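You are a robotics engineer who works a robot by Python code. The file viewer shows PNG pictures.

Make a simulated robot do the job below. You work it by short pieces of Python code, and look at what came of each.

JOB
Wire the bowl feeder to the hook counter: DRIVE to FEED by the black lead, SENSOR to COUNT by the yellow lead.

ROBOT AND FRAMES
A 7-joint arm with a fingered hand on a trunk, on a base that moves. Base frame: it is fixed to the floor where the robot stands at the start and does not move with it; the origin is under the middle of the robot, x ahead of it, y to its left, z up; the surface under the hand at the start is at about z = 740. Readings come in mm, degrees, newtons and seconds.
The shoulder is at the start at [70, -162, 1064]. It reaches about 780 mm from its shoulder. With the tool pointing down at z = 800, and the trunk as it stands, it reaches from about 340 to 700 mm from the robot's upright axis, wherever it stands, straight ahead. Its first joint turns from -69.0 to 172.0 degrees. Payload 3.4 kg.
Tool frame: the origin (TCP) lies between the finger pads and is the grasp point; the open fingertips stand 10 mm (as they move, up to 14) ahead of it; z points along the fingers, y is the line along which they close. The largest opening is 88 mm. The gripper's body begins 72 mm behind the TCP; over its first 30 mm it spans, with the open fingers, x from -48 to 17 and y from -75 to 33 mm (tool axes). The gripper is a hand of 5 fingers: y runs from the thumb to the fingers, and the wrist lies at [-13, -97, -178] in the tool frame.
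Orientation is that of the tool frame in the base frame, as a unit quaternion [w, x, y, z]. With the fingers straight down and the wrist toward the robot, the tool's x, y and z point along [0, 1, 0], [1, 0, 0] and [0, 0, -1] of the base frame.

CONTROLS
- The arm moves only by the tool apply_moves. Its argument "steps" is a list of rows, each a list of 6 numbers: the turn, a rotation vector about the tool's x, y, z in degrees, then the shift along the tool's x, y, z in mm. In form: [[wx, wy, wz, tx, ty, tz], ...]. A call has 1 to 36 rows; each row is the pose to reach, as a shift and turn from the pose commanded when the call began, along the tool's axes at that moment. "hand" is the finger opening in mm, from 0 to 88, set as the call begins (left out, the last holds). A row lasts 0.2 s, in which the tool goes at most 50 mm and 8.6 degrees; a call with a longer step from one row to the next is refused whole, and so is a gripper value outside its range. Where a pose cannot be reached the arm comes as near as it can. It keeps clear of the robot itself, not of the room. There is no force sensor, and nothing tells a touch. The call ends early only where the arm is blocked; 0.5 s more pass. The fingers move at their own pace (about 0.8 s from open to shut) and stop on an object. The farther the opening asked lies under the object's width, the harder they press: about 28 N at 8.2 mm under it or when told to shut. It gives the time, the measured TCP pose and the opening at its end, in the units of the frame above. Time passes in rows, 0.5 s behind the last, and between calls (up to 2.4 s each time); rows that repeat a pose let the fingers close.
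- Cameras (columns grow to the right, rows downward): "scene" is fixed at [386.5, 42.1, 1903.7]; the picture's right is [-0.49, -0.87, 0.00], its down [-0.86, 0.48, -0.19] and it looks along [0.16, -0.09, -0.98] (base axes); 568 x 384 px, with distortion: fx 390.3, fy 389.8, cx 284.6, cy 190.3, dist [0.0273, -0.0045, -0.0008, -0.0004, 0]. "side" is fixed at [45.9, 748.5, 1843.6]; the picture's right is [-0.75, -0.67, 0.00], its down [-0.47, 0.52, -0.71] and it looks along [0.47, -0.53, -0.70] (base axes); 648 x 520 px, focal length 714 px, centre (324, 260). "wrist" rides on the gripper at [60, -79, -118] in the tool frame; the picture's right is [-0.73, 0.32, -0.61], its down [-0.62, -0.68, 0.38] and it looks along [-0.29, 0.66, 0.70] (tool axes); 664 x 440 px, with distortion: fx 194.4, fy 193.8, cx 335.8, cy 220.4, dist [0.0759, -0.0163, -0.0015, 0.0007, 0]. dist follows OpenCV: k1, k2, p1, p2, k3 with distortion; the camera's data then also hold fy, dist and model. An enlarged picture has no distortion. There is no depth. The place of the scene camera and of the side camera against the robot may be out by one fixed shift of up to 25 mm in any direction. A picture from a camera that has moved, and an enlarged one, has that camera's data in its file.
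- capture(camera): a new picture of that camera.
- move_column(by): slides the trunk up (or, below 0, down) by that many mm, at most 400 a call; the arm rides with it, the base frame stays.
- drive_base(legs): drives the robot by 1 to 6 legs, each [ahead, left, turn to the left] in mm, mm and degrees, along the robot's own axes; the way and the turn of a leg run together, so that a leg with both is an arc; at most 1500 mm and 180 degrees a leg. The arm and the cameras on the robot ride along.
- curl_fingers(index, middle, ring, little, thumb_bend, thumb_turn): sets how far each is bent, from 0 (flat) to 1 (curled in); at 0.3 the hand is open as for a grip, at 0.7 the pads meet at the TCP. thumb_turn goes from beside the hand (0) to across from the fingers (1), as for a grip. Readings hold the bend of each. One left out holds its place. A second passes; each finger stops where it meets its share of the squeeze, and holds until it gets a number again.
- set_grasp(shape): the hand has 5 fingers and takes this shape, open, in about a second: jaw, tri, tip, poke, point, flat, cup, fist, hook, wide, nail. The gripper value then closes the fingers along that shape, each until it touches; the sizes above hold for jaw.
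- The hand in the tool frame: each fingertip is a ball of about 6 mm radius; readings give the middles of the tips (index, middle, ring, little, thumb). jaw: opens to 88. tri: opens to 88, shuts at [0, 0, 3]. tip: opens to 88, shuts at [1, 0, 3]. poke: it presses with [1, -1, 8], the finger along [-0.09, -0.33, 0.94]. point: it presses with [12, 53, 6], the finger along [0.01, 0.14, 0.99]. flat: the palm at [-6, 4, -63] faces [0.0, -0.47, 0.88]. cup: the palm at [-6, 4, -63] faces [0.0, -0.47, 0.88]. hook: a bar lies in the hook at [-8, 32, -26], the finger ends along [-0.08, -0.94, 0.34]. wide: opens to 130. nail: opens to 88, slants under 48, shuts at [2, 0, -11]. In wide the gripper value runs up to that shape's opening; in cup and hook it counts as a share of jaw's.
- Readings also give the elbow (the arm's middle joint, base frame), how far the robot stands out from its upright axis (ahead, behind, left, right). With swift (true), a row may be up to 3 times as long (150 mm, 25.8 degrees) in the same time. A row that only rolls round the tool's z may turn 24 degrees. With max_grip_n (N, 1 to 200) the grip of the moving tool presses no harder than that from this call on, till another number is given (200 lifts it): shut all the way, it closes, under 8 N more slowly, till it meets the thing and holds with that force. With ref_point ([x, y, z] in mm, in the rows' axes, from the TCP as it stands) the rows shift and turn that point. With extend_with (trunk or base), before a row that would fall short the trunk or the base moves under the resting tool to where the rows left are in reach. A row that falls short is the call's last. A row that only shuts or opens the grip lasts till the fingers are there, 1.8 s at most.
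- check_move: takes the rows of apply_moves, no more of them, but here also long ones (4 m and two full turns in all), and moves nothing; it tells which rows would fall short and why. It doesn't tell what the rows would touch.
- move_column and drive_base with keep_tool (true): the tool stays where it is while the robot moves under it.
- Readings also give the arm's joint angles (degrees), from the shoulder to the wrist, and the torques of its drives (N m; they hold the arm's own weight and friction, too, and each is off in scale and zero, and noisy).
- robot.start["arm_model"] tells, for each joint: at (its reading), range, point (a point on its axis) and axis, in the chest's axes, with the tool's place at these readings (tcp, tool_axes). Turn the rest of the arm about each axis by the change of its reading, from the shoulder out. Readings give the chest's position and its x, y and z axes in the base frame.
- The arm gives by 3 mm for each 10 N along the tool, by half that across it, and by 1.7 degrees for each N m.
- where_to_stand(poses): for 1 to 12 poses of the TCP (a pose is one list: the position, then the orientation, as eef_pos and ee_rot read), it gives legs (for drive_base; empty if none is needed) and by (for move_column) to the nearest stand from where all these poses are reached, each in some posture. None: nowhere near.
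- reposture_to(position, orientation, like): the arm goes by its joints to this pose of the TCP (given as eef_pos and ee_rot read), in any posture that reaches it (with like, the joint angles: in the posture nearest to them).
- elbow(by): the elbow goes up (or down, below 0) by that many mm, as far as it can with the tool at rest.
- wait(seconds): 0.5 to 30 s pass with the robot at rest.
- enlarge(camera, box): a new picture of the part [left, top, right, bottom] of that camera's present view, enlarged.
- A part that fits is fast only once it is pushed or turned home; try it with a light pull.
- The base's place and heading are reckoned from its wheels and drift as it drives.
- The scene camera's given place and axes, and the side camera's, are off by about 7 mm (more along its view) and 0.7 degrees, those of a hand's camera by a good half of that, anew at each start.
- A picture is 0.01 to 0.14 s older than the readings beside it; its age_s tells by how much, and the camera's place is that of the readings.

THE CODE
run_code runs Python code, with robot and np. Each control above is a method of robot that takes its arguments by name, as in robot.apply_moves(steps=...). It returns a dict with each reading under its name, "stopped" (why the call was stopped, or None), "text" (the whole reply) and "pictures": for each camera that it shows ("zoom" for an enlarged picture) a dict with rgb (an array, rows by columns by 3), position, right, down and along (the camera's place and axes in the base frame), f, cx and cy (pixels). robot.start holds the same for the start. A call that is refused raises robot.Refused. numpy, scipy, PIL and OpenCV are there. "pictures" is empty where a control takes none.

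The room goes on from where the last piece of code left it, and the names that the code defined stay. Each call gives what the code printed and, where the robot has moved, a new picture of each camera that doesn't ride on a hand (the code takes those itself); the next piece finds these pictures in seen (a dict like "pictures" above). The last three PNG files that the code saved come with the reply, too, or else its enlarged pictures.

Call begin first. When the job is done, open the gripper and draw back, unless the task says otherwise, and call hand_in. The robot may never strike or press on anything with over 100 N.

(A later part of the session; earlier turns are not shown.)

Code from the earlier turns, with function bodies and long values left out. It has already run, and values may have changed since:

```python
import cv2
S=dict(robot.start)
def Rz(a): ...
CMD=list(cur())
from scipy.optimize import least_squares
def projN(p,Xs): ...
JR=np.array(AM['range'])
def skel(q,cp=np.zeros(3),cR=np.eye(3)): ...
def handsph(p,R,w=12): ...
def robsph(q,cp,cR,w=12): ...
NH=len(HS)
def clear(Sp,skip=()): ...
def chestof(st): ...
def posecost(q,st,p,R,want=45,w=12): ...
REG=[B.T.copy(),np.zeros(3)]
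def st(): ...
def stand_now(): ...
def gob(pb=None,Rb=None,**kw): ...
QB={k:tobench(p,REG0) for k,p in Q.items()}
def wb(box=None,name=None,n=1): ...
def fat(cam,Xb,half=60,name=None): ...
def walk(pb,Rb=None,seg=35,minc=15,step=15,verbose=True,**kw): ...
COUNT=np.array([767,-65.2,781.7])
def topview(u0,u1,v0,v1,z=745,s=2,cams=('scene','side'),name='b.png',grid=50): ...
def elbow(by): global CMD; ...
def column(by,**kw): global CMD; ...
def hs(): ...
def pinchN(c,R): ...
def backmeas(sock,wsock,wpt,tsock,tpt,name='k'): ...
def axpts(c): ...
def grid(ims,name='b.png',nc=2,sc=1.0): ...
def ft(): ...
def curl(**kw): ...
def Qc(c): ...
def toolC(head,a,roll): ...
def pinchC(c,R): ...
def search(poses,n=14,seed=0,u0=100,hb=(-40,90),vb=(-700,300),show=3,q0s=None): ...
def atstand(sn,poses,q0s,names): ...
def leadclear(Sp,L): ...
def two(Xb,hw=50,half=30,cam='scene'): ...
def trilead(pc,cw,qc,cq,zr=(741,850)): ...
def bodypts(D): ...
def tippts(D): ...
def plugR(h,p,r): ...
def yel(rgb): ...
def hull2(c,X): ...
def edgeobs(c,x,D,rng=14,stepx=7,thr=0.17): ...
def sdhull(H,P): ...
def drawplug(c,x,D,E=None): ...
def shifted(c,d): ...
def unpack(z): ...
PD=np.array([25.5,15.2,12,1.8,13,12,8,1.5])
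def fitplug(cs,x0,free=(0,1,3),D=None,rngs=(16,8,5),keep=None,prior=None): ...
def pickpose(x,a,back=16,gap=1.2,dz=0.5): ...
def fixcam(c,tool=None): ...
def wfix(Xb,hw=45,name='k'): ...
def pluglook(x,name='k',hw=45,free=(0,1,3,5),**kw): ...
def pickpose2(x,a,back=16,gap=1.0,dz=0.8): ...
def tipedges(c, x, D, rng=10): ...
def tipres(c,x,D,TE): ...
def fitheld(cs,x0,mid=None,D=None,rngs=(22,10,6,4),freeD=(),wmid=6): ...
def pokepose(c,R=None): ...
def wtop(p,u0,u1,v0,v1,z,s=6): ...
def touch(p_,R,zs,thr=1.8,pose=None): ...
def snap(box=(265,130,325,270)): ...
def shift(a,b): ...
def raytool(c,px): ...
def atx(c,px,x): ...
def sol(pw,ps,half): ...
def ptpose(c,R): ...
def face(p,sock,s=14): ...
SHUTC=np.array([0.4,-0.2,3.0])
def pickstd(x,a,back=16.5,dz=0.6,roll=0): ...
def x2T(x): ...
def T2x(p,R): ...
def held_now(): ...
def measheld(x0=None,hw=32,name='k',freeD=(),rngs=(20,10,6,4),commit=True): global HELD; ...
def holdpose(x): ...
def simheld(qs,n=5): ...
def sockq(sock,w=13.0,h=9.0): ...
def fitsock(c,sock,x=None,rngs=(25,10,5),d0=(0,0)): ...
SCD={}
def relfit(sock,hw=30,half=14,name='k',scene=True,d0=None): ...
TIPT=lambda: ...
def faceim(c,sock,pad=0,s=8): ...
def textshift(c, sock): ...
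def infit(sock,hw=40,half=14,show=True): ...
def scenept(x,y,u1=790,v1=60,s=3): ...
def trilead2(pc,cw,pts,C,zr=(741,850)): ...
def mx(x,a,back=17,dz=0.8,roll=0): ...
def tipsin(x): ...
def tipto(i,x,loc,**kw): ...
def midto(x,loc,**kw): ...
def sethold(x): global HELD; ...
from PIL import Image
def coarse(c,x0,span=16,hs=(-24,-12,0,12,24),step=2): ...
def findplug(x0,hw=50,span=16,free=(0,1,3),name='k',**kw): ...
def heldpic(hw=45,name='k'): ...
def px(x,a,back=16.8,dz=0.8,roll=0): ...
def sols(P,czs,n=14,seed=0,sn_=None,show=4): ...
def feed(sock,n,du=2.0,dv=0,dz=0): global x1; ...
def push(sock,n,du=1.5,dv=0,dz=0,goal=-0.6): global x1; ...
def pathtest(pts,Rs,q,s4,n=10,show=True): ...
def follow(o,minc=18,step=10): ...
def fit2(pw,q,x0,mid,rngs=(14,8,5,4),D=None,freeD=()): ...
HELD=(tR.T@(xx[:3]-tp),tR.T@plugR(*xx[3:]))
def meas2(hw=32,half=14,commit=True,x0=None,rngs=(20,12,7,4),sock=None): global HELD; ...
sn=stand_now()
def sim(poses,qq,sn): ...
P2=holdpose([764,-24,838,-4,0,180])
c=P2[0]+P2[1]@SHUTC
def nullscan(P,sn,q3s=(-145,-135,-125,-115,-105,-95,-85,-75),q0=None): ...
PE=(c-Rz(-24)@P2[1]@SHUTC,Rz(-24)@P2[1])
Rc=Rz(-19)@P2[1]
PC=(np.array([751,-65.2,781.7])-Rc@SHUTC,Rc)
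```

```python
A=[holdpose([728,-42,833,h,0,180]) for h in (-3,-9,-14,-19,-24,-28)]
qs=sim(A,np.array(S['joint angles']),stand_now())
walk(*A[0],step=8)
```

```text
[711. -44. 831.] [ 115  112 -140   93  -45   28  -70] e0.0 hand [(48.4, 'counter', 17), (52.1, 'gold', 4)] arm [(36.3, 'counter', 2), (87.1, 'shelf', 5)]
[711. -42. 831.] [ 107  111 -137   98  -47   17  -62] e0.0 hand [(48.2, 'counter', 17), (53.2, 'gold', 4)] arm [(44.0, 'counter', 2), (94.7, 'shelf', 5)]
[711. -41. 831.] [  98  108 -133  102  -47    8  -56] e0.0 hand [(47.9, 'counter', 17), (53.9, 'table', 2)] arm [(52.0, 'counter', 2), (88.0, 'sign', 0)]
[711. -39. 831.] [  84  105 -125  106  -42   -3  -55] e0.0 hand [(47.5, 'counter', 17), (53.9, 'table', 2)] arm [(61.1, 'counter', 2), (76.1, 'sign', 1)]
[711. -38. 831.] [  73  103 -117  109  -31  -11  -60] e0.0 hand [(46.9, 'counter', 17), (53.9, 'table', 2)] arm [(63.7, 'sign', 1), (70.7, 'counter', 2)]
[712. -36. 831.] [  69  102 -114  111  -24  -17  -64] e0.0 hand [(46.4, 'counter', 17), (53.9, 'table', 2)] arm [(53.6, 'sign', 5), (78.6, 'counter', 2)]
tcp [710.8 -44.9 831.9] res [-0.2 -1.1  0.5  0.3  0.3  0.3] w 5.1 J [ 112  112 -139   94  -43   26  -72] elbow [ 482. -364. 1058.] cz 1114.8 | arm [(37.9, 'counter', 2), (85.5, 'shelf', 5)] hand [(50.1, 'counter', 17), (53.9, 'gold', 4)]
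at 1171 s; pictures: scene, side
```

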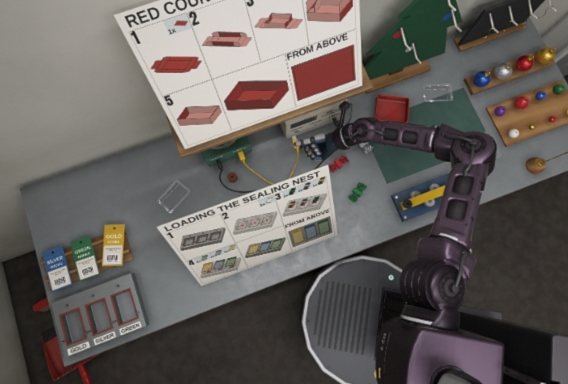

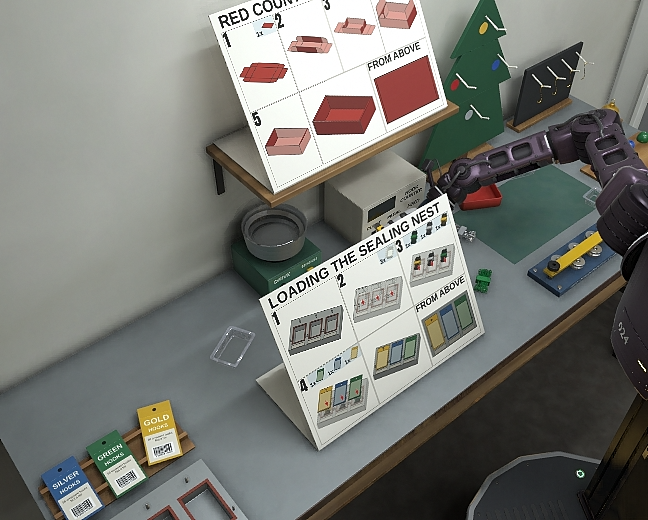

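```python
elbow(28)
for P in A[1:]:
    gob(*P,step=5,astep=2.5);st()
```

```text
tcp [710.5 -44.7 832. ] res [-0.2 -1.1  0.5  0.3  0.3  0.3] w 5.4 J [ 102  108 -135   94  -29   23  -82] elbow [ 491. -358. 1078.] cz 1115.4 | arm [(38.7, 'counter', 2), (84.0, 'shelf', 7)] hand [(51.2, 'counter', 17), (53.7, 'gold', 4)]
tcp [710.8 -41.2 830.6] res [ 0.1  0.8 -0.8  0.2  0.2 -0.2] w 5.4 J [  98  108 -133   99  -29   13  -77] elbow [ 491. -359. 1085.] cz 1115.3 | arm [(46.1, 'counter', 2), (92.4, 'shelf', 7)] hand [(50.0, 'counter', 17), (54.7, 'gold', 4)]
tcp [712.4 -39.9 830.7] res [ 1.7  0.4 -0.7  0.2  0.1 -0.2] w 5.4 J [  92  107 -130  103  -29    5  -73] elbow [ 494. -357. 1094.] cz 1115.3 | arm [(54.3, 'counter', 2), (85.8, 'sign', 0)] hand [(49.6, 'counter', 17), (55.3, 'table', 2)]
tcp [710.1 -40.1 830.6] res [-1.  -0.9 -0.8 -0.  -0.2  0.2] w 5.4 J [  87  106 -128  107  -27   -3  -71] elbow [ 498. -353. 1101.] cz 1115.3 | arm [(63.5, 'counter', 2), (74.9, 'sign', 1)] hand [(50.0, 'counter', 17), (54.6, 'table', 2)]
tcp [710.8 -37.  832.1] res [-0.4  0.6  0.7 -0.1  0.2 -0.2] w 5.4 J [  79  104 -122  110  -22  -12  -71] elbow [ 506. -345. 1109.] cz 1115.3 | arm [(60.4, 'sign', 1), (73.9, 'counter', 2)] hand [(49.3, 'counter', 17), (55.2, 'table', 2)]
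tcp [710.2 -36.7 829.5] res [-1.5 -0.1 -1.9  0.   0.2 -0.3] w 5.4 J [  77  103 -121  112  -19  -18  -71] elbow [ 509. -341. 1111.] cz 1115.3 | arm [(50.9, 'sign', 1), (81.7, 'counter', 2)] hand [(49.1, 'counter', 17), (55.1, 'table', 2)]
at 1176 s; pictures: scene, side
```

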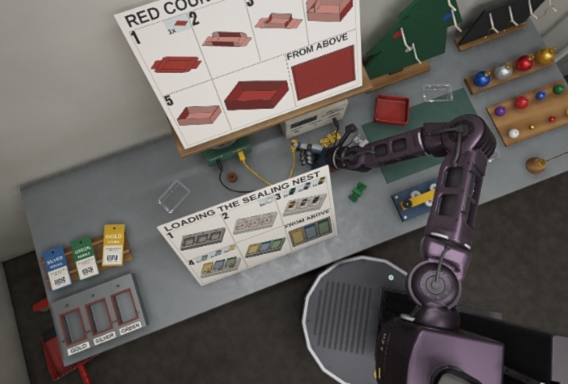

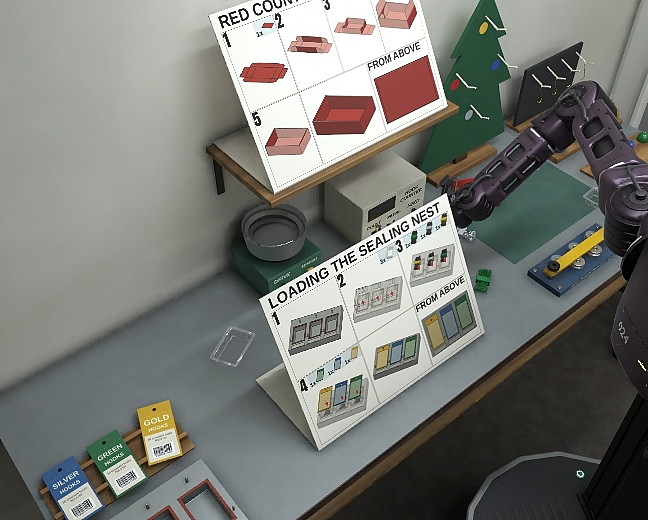

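```python
column(35,keep_tool=True)
def atcorner(K,h,z=838):
    # plug pose whose front right corner of the metal tip lies at K
    return np.r_[np.array([*K,z])-Rz(h)@[11.5,-6,0],h,0,180]
W=[holdpose([735,-15,836,-28,0,180]),holdpose(atcorner((762,-24),-28)),holdpose(atcorner((777,-26),-28)),holdpose(atcorner((777,-31),-28))]
cK=lambda h:(atcorner((777,-31),h)[:3]+Rz(h)@[-16.2,0,0])
for h in (-20,-12,-5): W.append((W[3][0]+cK(h)-cK(-28),W[3][1]))
qs=sim(W,np.array(S['joint angles']),stand_now())
```

```text
tcp [710.4 -36.6 829.6] res [-1.5 -0.1 -1.9  0.   0.2 -0.3] w 5.1 J [  88   99 -137  108  -33  -20  -56] elbow [ 519. -328. 1126.] cz 1147.0 | arm [(52.0, 'sign', 1), (80.8, 'counter', 2)] hand [(48.5, 'counter', 17), (54.3, 'table', 2)]
[719.  -9. 834.] [  88   94 -136  105  -28  -20  -58] e0.0 hand [(45.2, 'counter', 17), (56.9, 'table', 2)] arm [(30.7, 'sign', 5), (74.3, 'counter', 2)]
[738.  -8. 836.] [  90   93 -136  101  -30  -17  -55] e0.0 hand [(29.9, 'counter', 1), (58.9, 'table', 2)] arm [(38.3, 'sign', 5), (60.3, 'counter', 2)]
[753. -10. 836.] [  91   92 -137   97  -35  -14  -49] e0.0 hand [(15.8, 'counter', 1), (58.9, 'table', 2)] arm [(48.5, 'sign', 5), (50.3, 'counter', 2)]
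[753. -15. 836.] [  91   93 -137   97  -36  -14  -48] e0.0 hand [(13.4, 'counter', 1), (58.9, 'table', 2)] arm [(50.3, 'counter', 2), (52.1, 'sign', 5)]
[751. -18. 836.] [  91   93 -137   97  -36  -14  -49] e0.0 hand [(14.0, 'counter', 17), (58.9, 'table', 2)] arm [(51.7, 'counter', 2), (53.2, 'sign', 5)]
[749. -21. 836.] [  91   94 -137   98  -37  -14  -49] e0.0 hand [(13.0, 'counter', 17), (58.9, 'table', 2)] arm [(52.9, 'counter', 2), (54.8, 'sign', 5)]
[748. -25. 836.] [  91   95 -137   98  -37  -13  -49] e0.0 hand [(12.3, 'counter', 17), (58.9, 'table', 2)] arm [(53.7, 'counter', 2), (56.8, 'sign', 5)]
at 1178 s; pictures: scene, side
```

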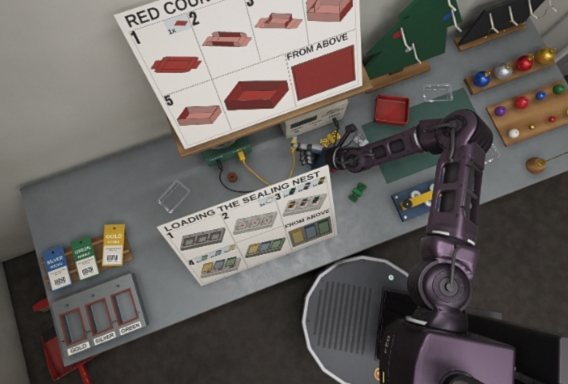

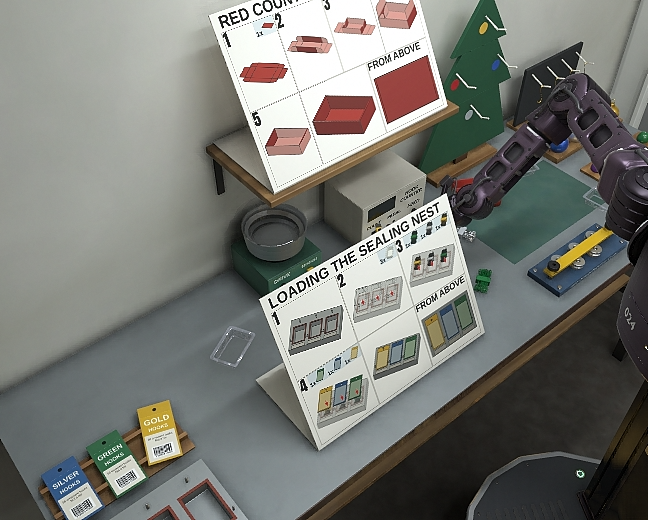

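```python
walk(*holdpose([742,-24,837,-28,0,180]),step=8);walk(*W[1],step=6)
x,ims=meas2()
ps=fat('scene',[765,-25,838],22,'ks');q=shifted(ps,SCD[tuple(COUNT)]*ps['f']);im=drawplug(q,x,PD)
for a,b in(([767,-31,868],[810,-31,868]),([767,-31,868],[767,-70,868]),([767,-31,741],[767,-31,868]),([767,-31,838],[810,-31,838])):
    cv2.polylines(im,[np.round(projN(q,np.array([a,b],float))[0]*16).astype(np.int32)],False,(0,255,255),1,cv2.LINE_AA,4)
grid(ims+[im,wfix([760,-28,838],60)['rgb']],'a.png',2)
```

```text
tcp [726.8 -18.5 835.6] res [ 1.  -0.2  0.2  0.1  0.2 -0.1] w 5.1 J [  85   96 -133  105  -30  -19  -57] elbow [ 532. -310. 1130.] cz 1149.2 | arm [(39.6, 'sign', 5), (71.0, 'counter', 2)] hand [(35.7, 'counter', 17), (59.8, 'table', 2)]
tcp [737.   -5.7 835.5] res [-1.1  2.2 -0.9  0.1  0.2 -0.1] w 5.7 J [  85   93 -132  102  -28  -18  -57] elbow [ 539. -298. 1129.] cz 1149.3 | arm [(34.5, 'sign', 5), (63.0, 'counter', 2)] hand [(32.1, 'counter', 1), (61.6, 'table', 2)]
plug [753.2 -11.7 837.8 -29.1   0.9 178.3] a 11.1 yaw -3.2 tips [-16.2  -0.7  10.7 -15.9  -0.   -8.4] sh [ 2.6 -9.4] res [-1.1  2.2 -0.9  0.1  0.2 -0.1]
at 1180 s; pictures: scene, side, a.png
```

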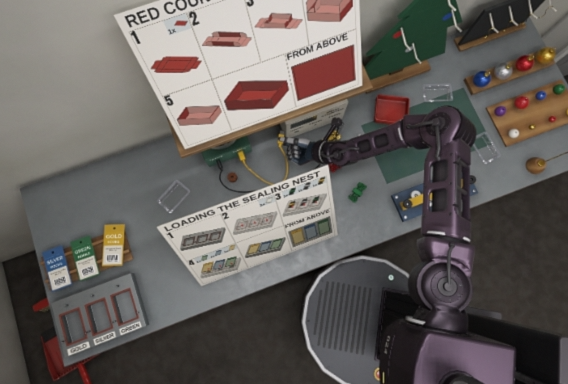

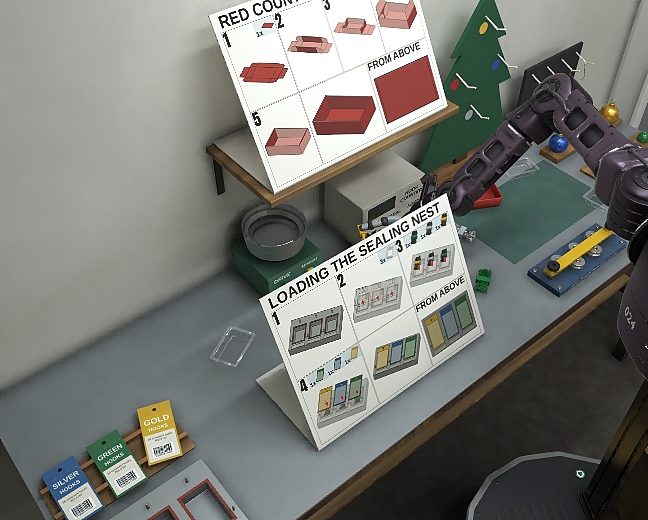

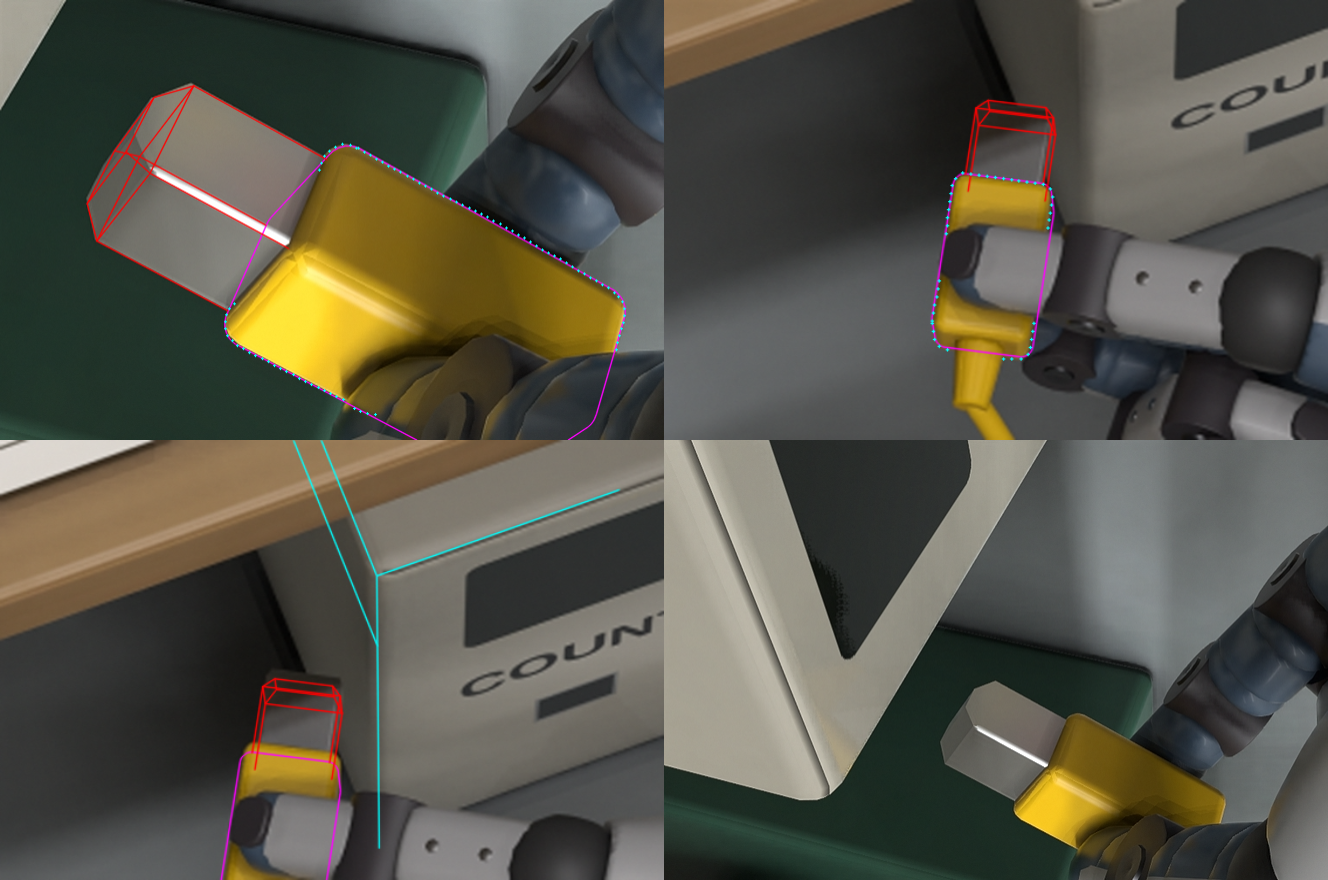

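```python
Rh=REG[0]@CMD[1]
def pinchgo(cb,step=3):
    # move so that the plug point 16.2 behind the shoulder (as held at the start) comes to cb
    gob(np.array(cb,float)-Rh@PIN,Rh,step=step,hold=1)
PIN=HELD[0]+HELD[1]@[-16.2,0,0]
cK=lambda h,K=(776,-31):(atcorner(K,h)[:3]+Rz(h)@[-16.2,0,0])
pinchgo(cK(-29,(776,-26)));st();out=[]
for h in (-29,-22):
    pinchgo(cK(h),step=2);x,ims=meas2(commit=True);out+=ims
grid(out,'a.png',2)
```

```text
tcp [752.6  -9.6 837.4] res [-0.1 -0.4  1.5 -0.   0.1 -0.1] w 5.7 J [  86   92 -132   99  -31  -15  -53] elbow [ 541. -295. 1129.] cz 1149.3 | arm [(44.9, 'sign', 5), (53.6, 'counter', 2)] hand [(18.6, 'counter', 1), (61.6, 'table', 2)]
plug [769.1 -18.8 835.9 -29.1  -4.4 181.5] a 11.2 yaw 2.0 tips [-15.2   1.8   9.4 -15.2   2.2 -11.6] sh [ 3.1 -8.1] res [-0.5 -0.2  0.4  0.1  0.1 -0.1]
plug [ 768.   -19.5  835.2  -22.5   -3.8 -179.3] a 17.9 yaw 1.5 tips [-15.5   0.8  10.1 -15.9   0.4 -10.3] sh [ 5.1 -8.8] res [ 0.   0.9 -1.1 -0.1  0.1 -0.2]
at 1183 s; pictures: scene, side, a.png
```

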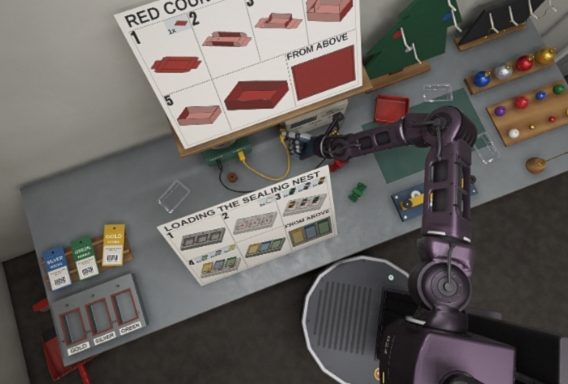

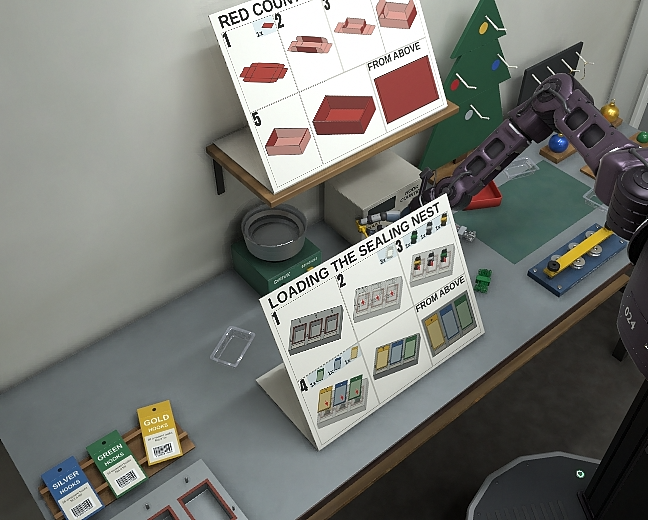

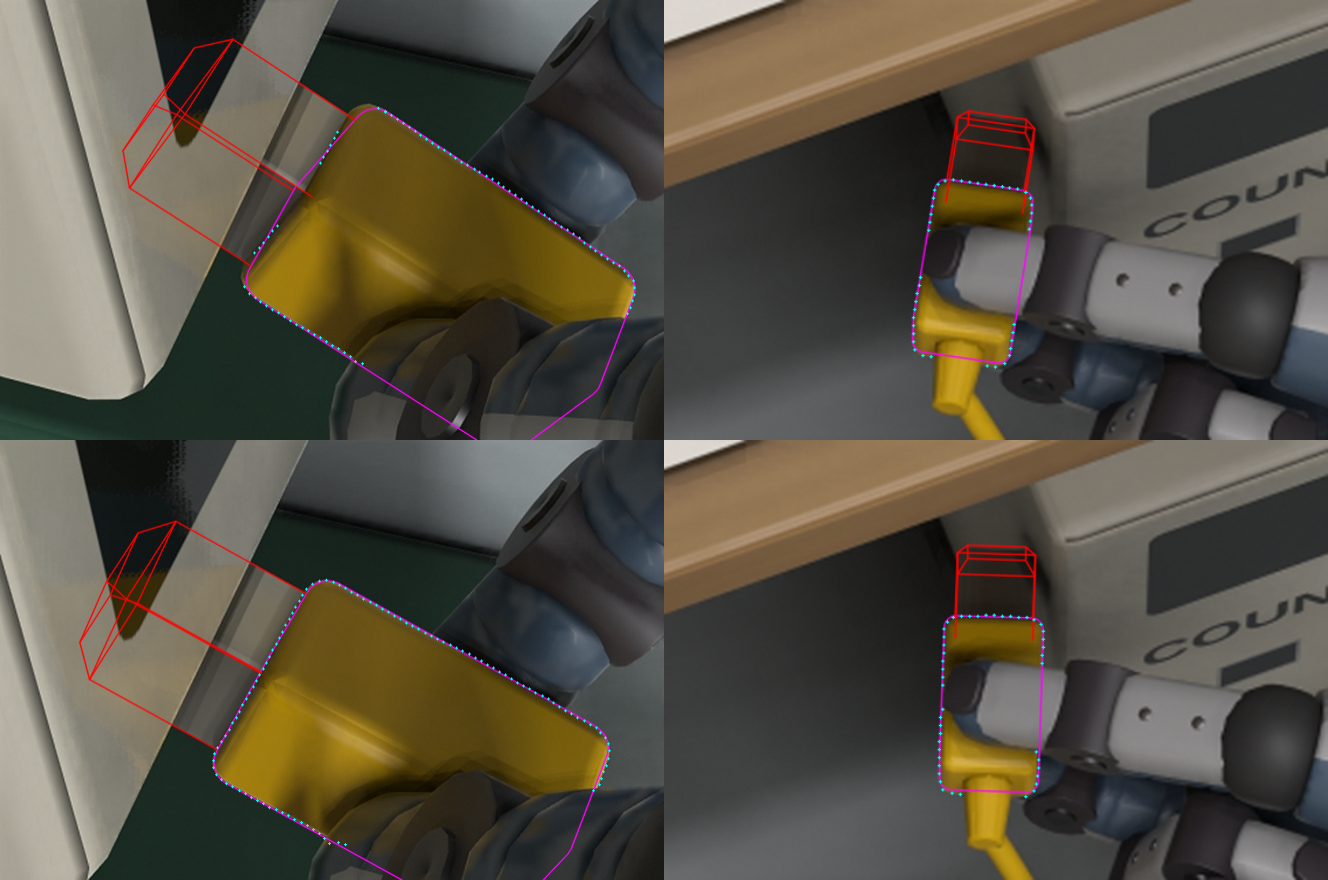

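```python
out=[]
for h in (-15,-9):
    pinchgo(cK(h,(775.5,-31)),step=2);x0=held_now();c_=x0[:3]+plugR(*x0[3:])@[-16,0,0];x0[3]+=6;x0[:3]=c_+plugR(*x0[3:])@[16,0,0]
    x,ims=meas2(x0=x0);out+=ims
grid(out,'a.png',2)
```

```text
plug [ 766.   -23.2  839.5  -17.4   -1.6 -182.3] a 22.7 yaw -0.8 tips [-15.8  -0.8  10.9 -16.7  -0.7 -10.3] sh [-9.   2.5] res [ 0.1 -0.2  1.8 -0.   0.1  0. ]
plug [764.7 -23.4 839.2 -11.3  -2.6 178.1] a 29.0 yaw 0.2 tips [-15.4  -0.7  10.9 -16.6  -0.8 -10.2] sh [-6.5 -2. ] res [-0.2  0.6  1.8 -0.   0.1 -0.2]
at 1185 s; pictures: scene, side, a.png
```

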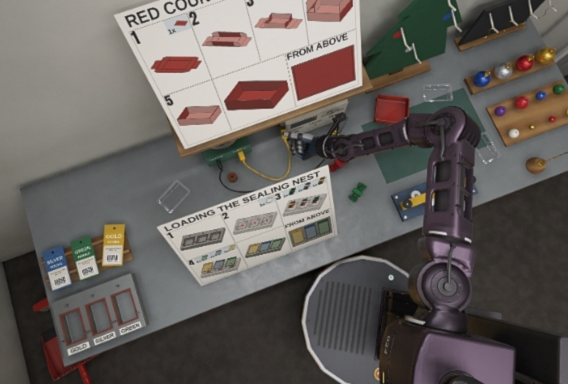

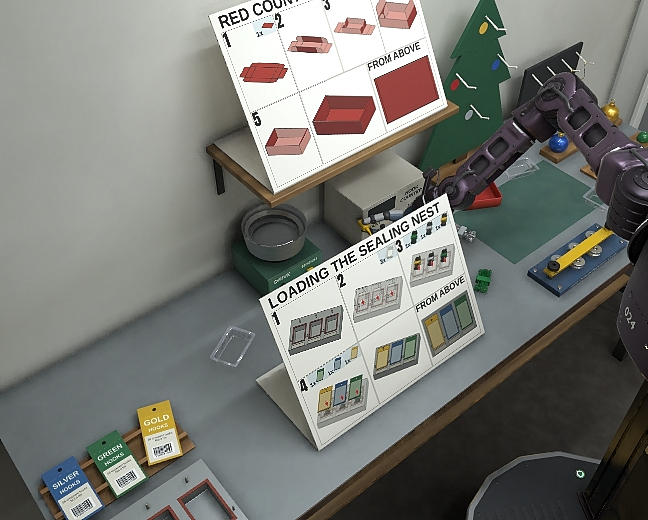

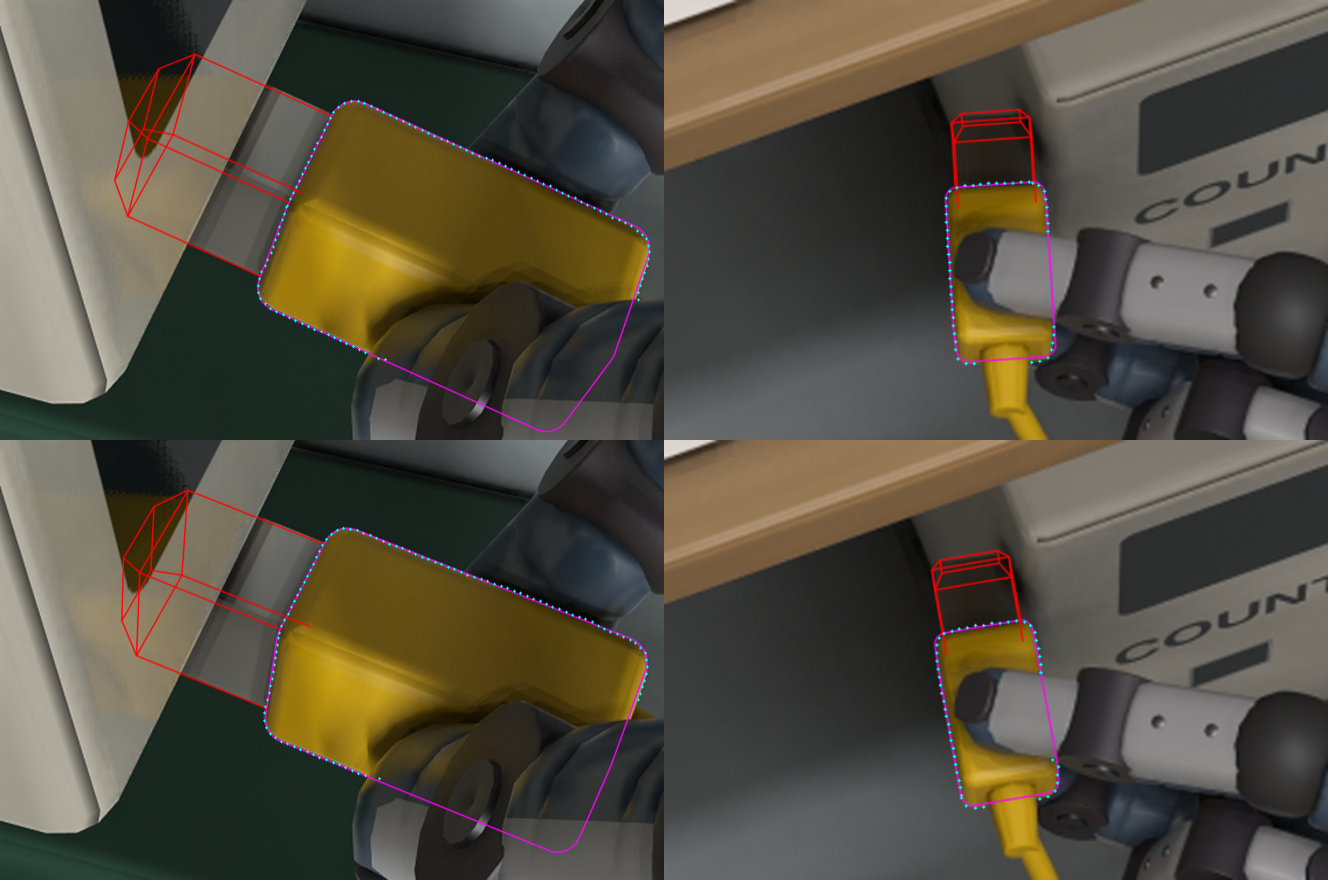

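```python
out=[]
cb=cK(-2,(775.5,-31));pinchgo(cb,step=2)
x0=held_now();c_=x0[:3]+plugR(*x0[3:])@[-16,0,0];x0[3]+=6;x0[:3]=c_+plugR(*x0[3:])@[16,0,0]
x,ims=meas2(x0=x0);out+=ims
pinchgo(cb+[-1,5,0],step=2);pinchgo(cb+[-24,4,0],step=6)
x,ims=meas2();out+=ims
grid(out,'a.png',2);st()
```

```text
plug [764.5 -24.2 839.4  -5.2  -1.9 178.3] a 35.0 yaw -0.4 tips [-15.3  -0.6  11.  -16.2  -0.8 -10.1] sh [-4.   0.3] res [ 0.7  1.2  1.7 -0.   0.1  0. ]
plug [739.5 -25.1 841.2 -17.1  -1.6 178.4] a 23.2 yaw -0.7 tips [-15.8  -0.8  11.  -16.6  -0.9 -10.1] sh [-10.4   2. ] res [-0.1 -0.1  3.4  0.   0.  -0.2]
tcp [721.9 -22.  839.3] res [-0.1 -0.1  3.4  0.   0.  -0.2] w 5.6 J [  82   96 -130  106  -31  -20  -55] elbow [ 531. -311. 1134.] cz 1151.2 | arm [(40.3, 'sign', 5), (75.2, 'counter', 2)] hand [(38.9, 'counter', 17), (60.9, 'table', 2)]
at 1188 s; pictures: scene, side, a.png
```

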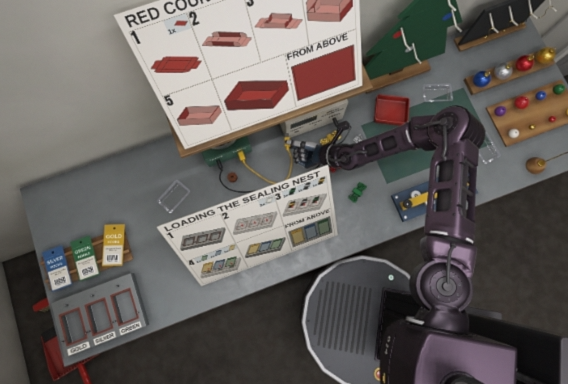

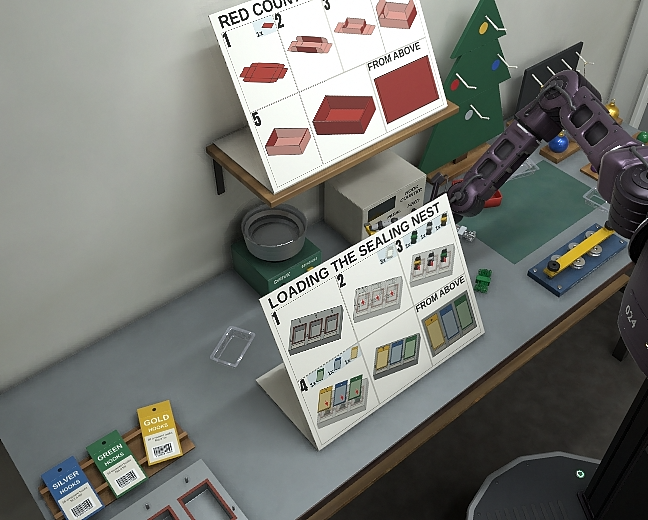

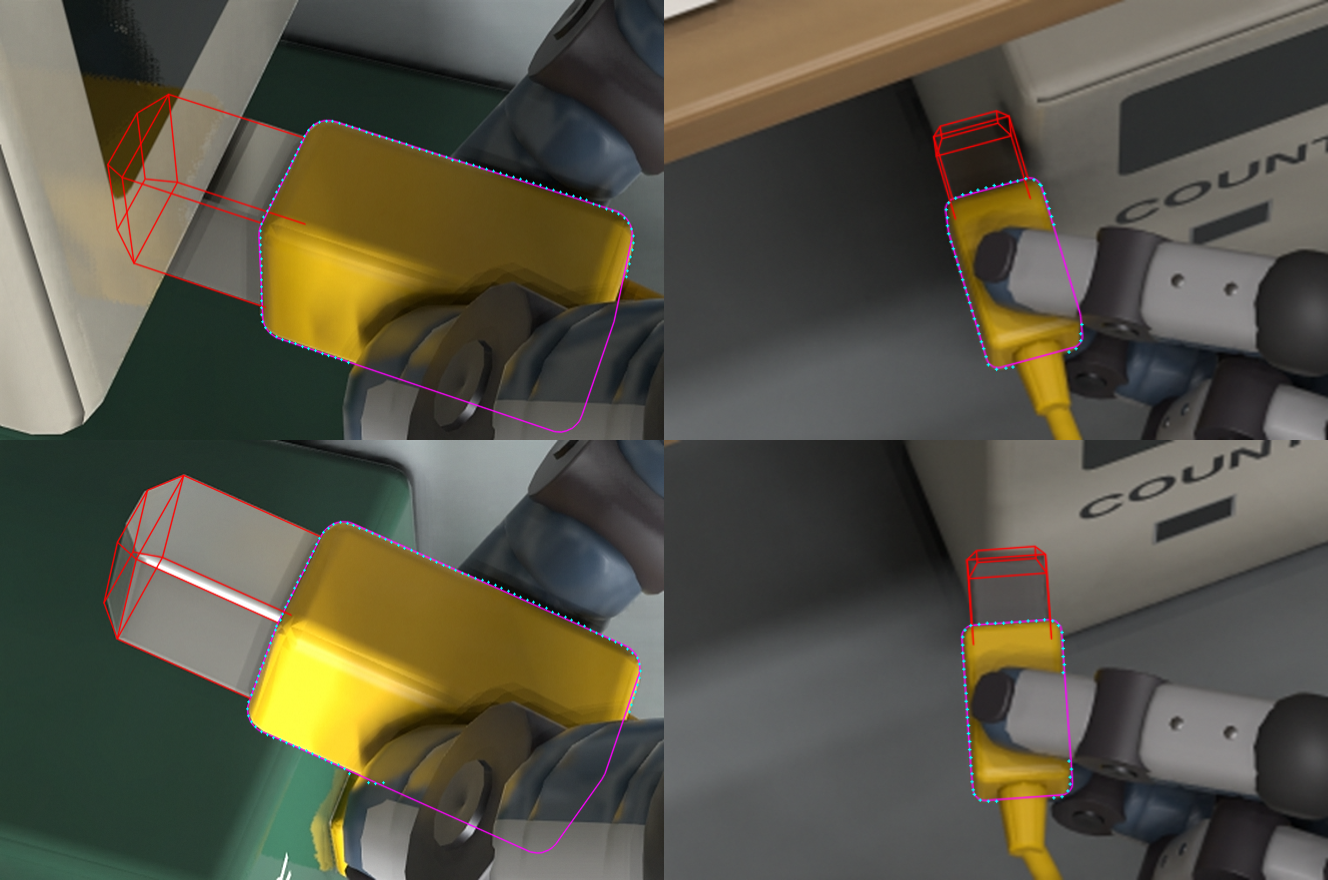

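```python
Rh=Rz(-4)@Rh;PIN=HELD[0]+HELD[1]@[-16.2,0,0]
def cK2(h):
    if h<=0: return cK(h,(775.5,-31))
    s=np.array([763.8,-31+6/np.cos(np.radians(h))-7*np.tan(np.radians(h)),838]);return s+Rz(h)@[-16.2,0,0]
seq=[cK(-21,(760,-24)),cK(-21,(775.5,-26)),cK2(-21),cK2(-12),cK2(-4),cK2(2),cK2(6)]
qs=sim([(c_-[0,0,2]-Rh@PIN,Rh) for c_ in seq],np.array(S['joint angles']),stand_now())
for c_ in seq[:5]: pinchgo(c_-[0,0,2],step=5 if c_ is seq[0] or c_ is seq[1] else 2)
def guess(h):
    x0=held_now();c_=x0[:3]+plugR(*x0[3:])@[-16,0,0];x0[3]=h;x0[:3]=c_+plugR(*x0[3:])@[16,0,0];return x0
out=[];x,ims=meas2(x0=guess(-7));out+=ims
pinchgo(seq[5]-[0,0,2],step=2);x,ims=meas2(x0=guess(-1));out+=ims
grid(out,'a.png',2);st()
```

```text
[734. -10. 834.] [  81   91 -130  103  -27  -23  -54] e0.0 hand [(31.7, 'counter', 17), (56.1, 'table', 2)] arm [(27.1, 'sign', 5), (69.1, 'counter', 2)]
[750. -12. 834.] [  82   90 -130   99  -29  -20  -51] e0.0 hand [(18.6, 'counter', 1), (56.1, 'table', 2)] arm [(37.2, 'sign', 5), (57.2, 'counter', 2)]
[750. -17. 834.] [  82   91 -130   99  -30  -20  -50] e0.0 hand [(15.4, 'counter', 17), (56.1, 'table', 2)] arm [(41.0, 'sign', 5), (57.2, 'counter', 2)]
[747. -21. 834.] [  82   92 -131   99  -31  -20  -50] e0.0 hand [(14.4, 'counter', 17), (56.1, 'table', 2)] arm [(42.8, 'sign', 5), (58.8, 'counter', 2)]
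[746. -25. 834.] [  82   93 -131  100  -32  -20  -50] e0.0 hand [(13.7, 'counter', 17), (56.1, 'table', 2)] arm [(45.0, 'sign', 5), (59.8, 'counter', 2)]
[745. -27. 834.] [  82   93 -131  100  -33  -20  -49] e0.0 hand [(13.4, 'counter', 17), (56.1, 'table', 2)] arm [(46.9, 'sign', 5), (60.3, 'counter', 2)]
[745. -29. 834.] [  82   93 -131  100  -33  -20  -49] e0.0 hand [(12.9, 'counter', 17), (56.1, 'table', 2)] arm [(48.3, 'sign', 5), (60.2, 'counter', 2)]
plug [763.4 -24.9 838.   -6.9  -1.5 177.8] a 37.3 yaw -0.6 tips [-15.3  -1.   11.2 -16.   -0.9 -10. ] sh [-10.2  -0.7] res [-0.6  0.3  2.2 -0.1 -0.2 -0.1]
plug [763.8 -24.7 837.2  -0.2  -0.8 178.8] a 43.8 yaw -1.1 tips [-15.4  -0.2  11.  -16.2  -1.1  -8.1] sh [0.4 1.9] res [ 0.4  0.7  1.5 -0.1 -0.3  0.2]
tcp [745.7 -26.5 835.1] res [ 0.4  0.7  1.5 -0.1 -0.3  0.2] w 6.0 J [  80   94 -129  102  -30  -21  -53] elbow [ 536. -303. 1133.] cz 1151.2 | arm [(44.4, 'sign', 5), (63.7, 'counter', 2)] hand [(15.6, 'counter', 17), (58.7, 'table', 2)]
at 1193 s; pictures: scene, side, a.png
```

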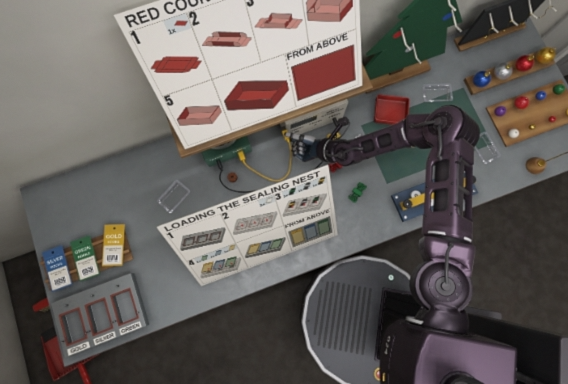

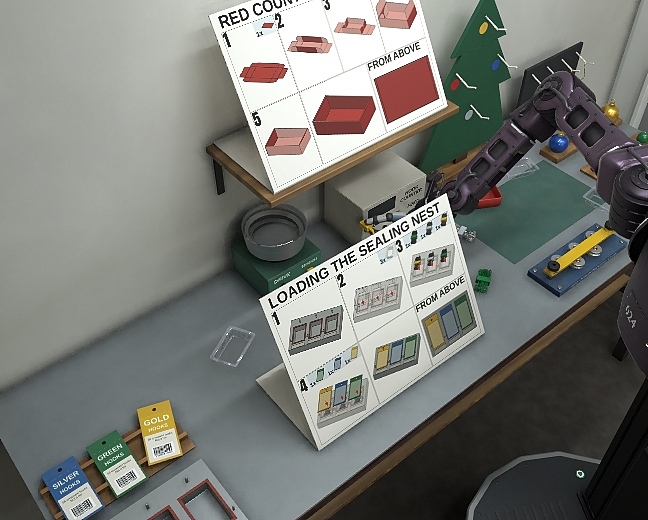

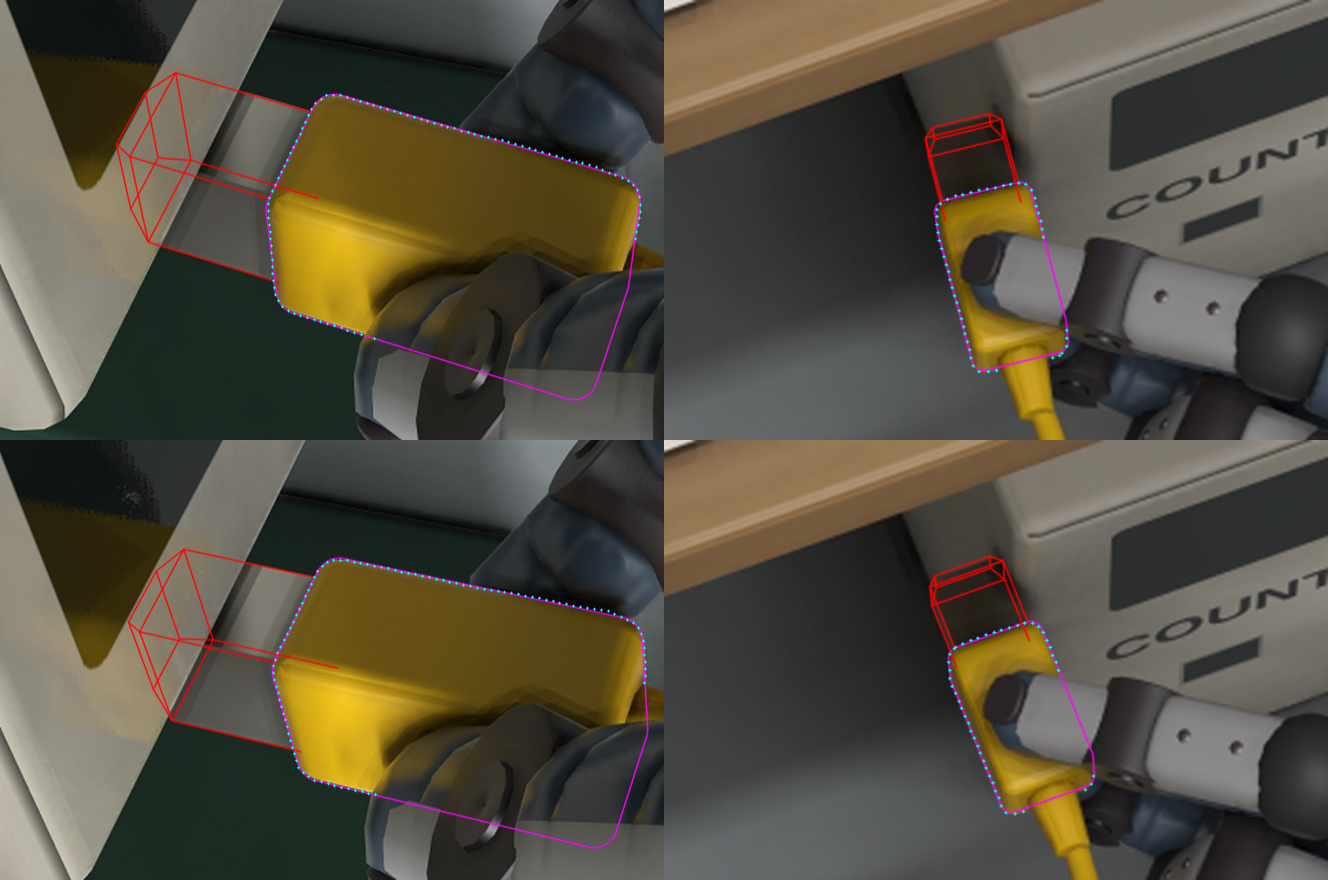

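```python
pinchgo(seq[6]-[0,0,2],step=2);out=[];x,ims=meas2(x0=guess(3));out+=ims
cb=seq[6]-[0,0,2]
pinchgo(cb+[0,4,0],step=2);pinchgo(cb+[-1,8,0],step=2);pinchgo(cb+[-22,6,0],step=6)
x,ims=meas2(x0=guess(-8));out+=ims
grid(out,'a.png',2);st()
```

```text
plug [762.8 -25.1 835.8   1.6  -0.6 179.1] a 45.8 yaw -1.4 tips [-14.8  -0.4  10.2 -16.1  -1.1  -8.4] sh [-2.4 -4.4] res [-0.5  1.4  0.4 -0.1 -0.2 -0.1]
plug [741.2 -24.7 836.5  -9.8  -1.3 179.2] a 34.6 yaw -0.8 tips [-15.   -1.2  10.4 -15.1  -0.3  -8.7] sh [-9.5 -3.2] res [-0.3 -0.4  1.  -0.1 -0.2 -0.2]
tcp [723.3 -23.3 834.6] res [-0.3 -0.4  1.  -0.1 -0.2 -0.2] w 6.0 J [  79   94 -128  107  -27  -25  -56] elbow [ 535. -305. 1133.] cz 1151.2 | arm [(32.0, 'sign', 5), (80.2, 'counter', 2)] hand [(36.0, 'counter', 17), (58.5, 'table', 2)]
at 1197 s; pictures: scene, side, a.png
```

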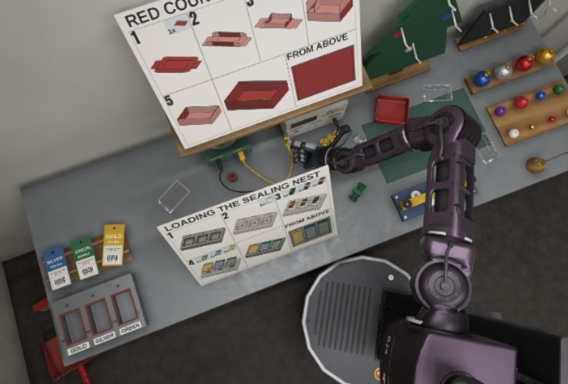

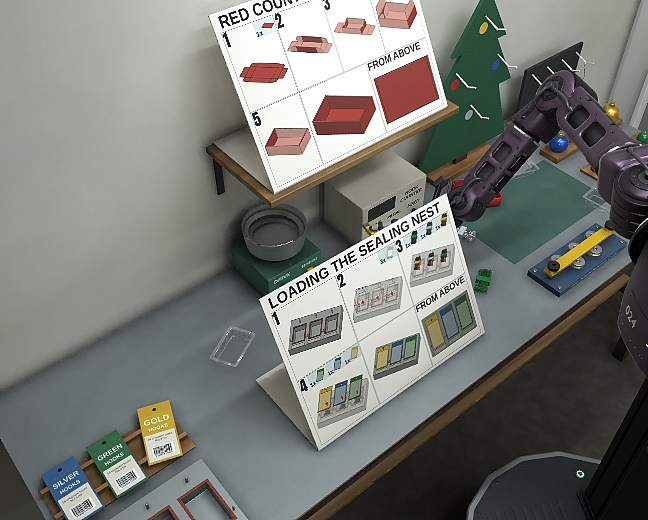

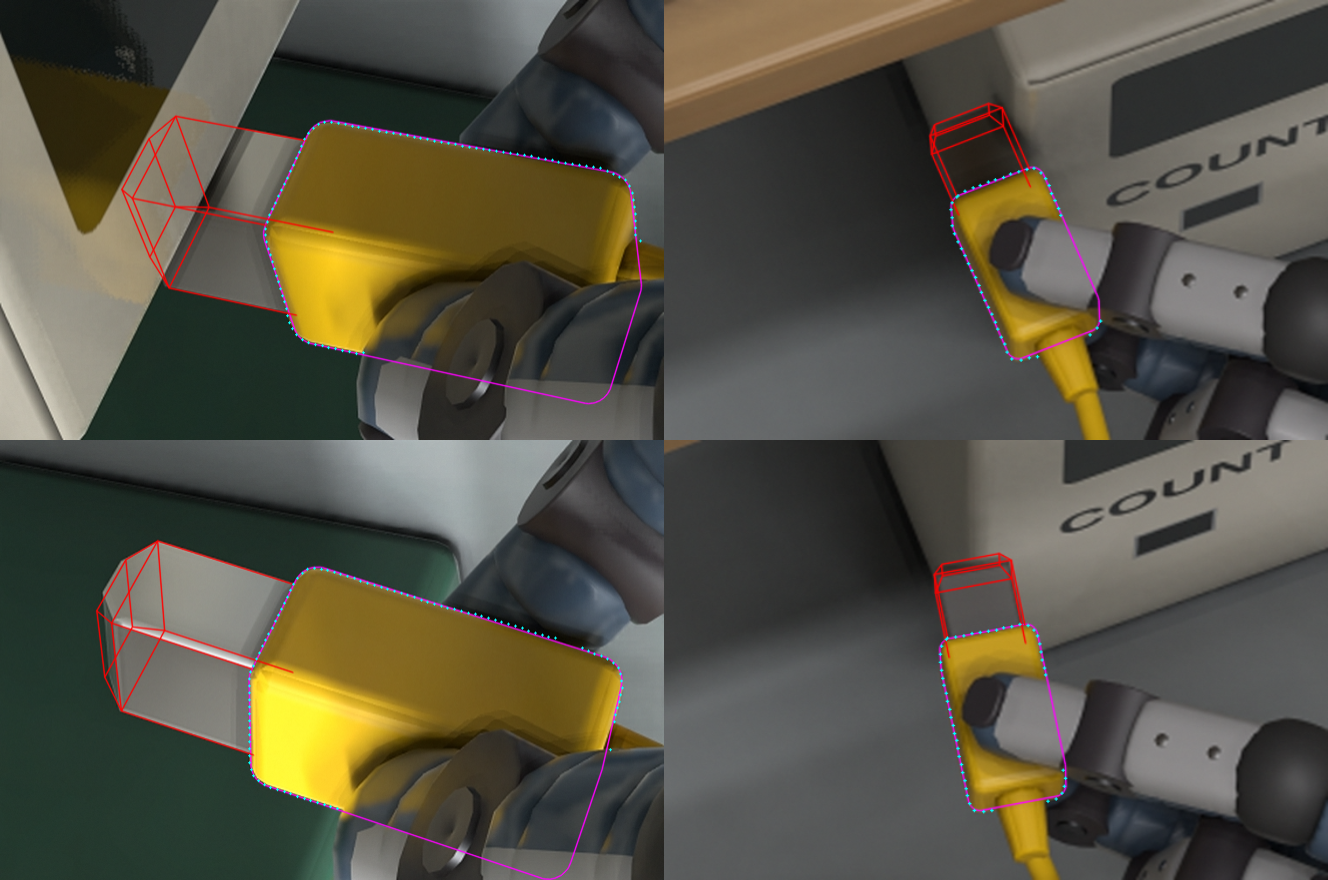

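```python
W=[holdpose([742,-45,825,-4,0,180]),holdpose([744,-65,805,0,0,180]),holdpose([748,-65.2,790,0,0,180]),holdpose([748,-65.2,782,0,0,180]),holdpose([767,-65.2,781.7,0,0,180])]
qs=sim(W,np.array(S['joint angles']),stand_now())
walk(*W[0],step=8);walk(*W[1],step=6)
p=wb(None,'w',1);Image.fromarray(QB['w']['rgb']).save('c.png')
topview(600,800,-230,130,780,2.5,cams=('scene',))
```

```text
[724. -45. 823.] [  80   95 -135  100  -59  -21  -29] e0.0 hand [(34.4, 'counter', 17), (44.5, 'table', 2)] arm [(61.1, 'counter', 2), (72.8, 'sign', 5)]
[726. -67. 803.] [  77   92 -139   93  -84  -25   -4] e0.0 hand [(19.3, 'gold', 4), (24.5, 'table', 2)] arm [(42.1, 'counter', 2), (71.2, 'red', 0)]
[730. -67. 788.] [  74   88 -141   89  -84  -30   -1] e0.0 hand [(4.2, 'gold', 4), (9.5, 'table', 2)] arm [(35.1, 'counter', 2), (56.2, 'red', 0)]
[730. -67. 780.] [  73   86 -142   87  -83  -33    0] e0.0 hand [(-3.6, 'gold', 4), (1.5, 'table', 2)] arm [(34.9, 'counter', 2), (48.2, 'red', 0)]
[749. -67. 779.] [  73   84 -142   82  -88  -32    8] e0.0 hand [(-3.9, 'gold', 4), (1.2, 'table', 2)] arm [(15.9, 'counter', 2), (48.0, 'red', 0)]
tcp [724.7 -45.7 823.7] res [ 0.6 -0.4  1.   0.1 -0.1 -0.2] w 5.9 J [  79   95 -135  101  -58  -22  -30] elbow [ 531. -311. 1136.] cz 1154.9 | arm [(63.0, 'counter', 2), (72.5, 'sign', 5)] hand [(35.3, 'counter', 17), (46.3, 'table', 2)]
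tcp [726.8 -66.5 804.2] res [ 0.7  0.   1.5  0.1 -0.   0.3] w 5.9 J [  78   93 -140   94  -83  -26   -6] elbow [ 536. -304. 1132.] cz 1154.9 | arm [(43.7, 'counter', 2), (73.5, 'red', 0)] hand [(21.7, 'gold', 4), (26.9, 'table', 2)]
Traceback (most recent call last):
  File "code337", line 4, in <module>
    p=wb(None,'w',1);Image.fromarray(QB['w']['rgb']).save('c.png')
  File "code27", line 12, in wb
    if n>1 or box is None: p=mosaic('wrist','tmp',box,max(n,2))
                             ~~~~~~^^^^^^^^^^^^^^^^^^^^^^^^^^^^
  File "code7", line 22, in mosaic
    W[name]=p
    ~^^^^^^
TypeError: list indices must be integers or slices, not str
at 1199 s; pictures: scene, side, 3215_zoom.png, 3216_zoom.png, 3217_zoom.png
```

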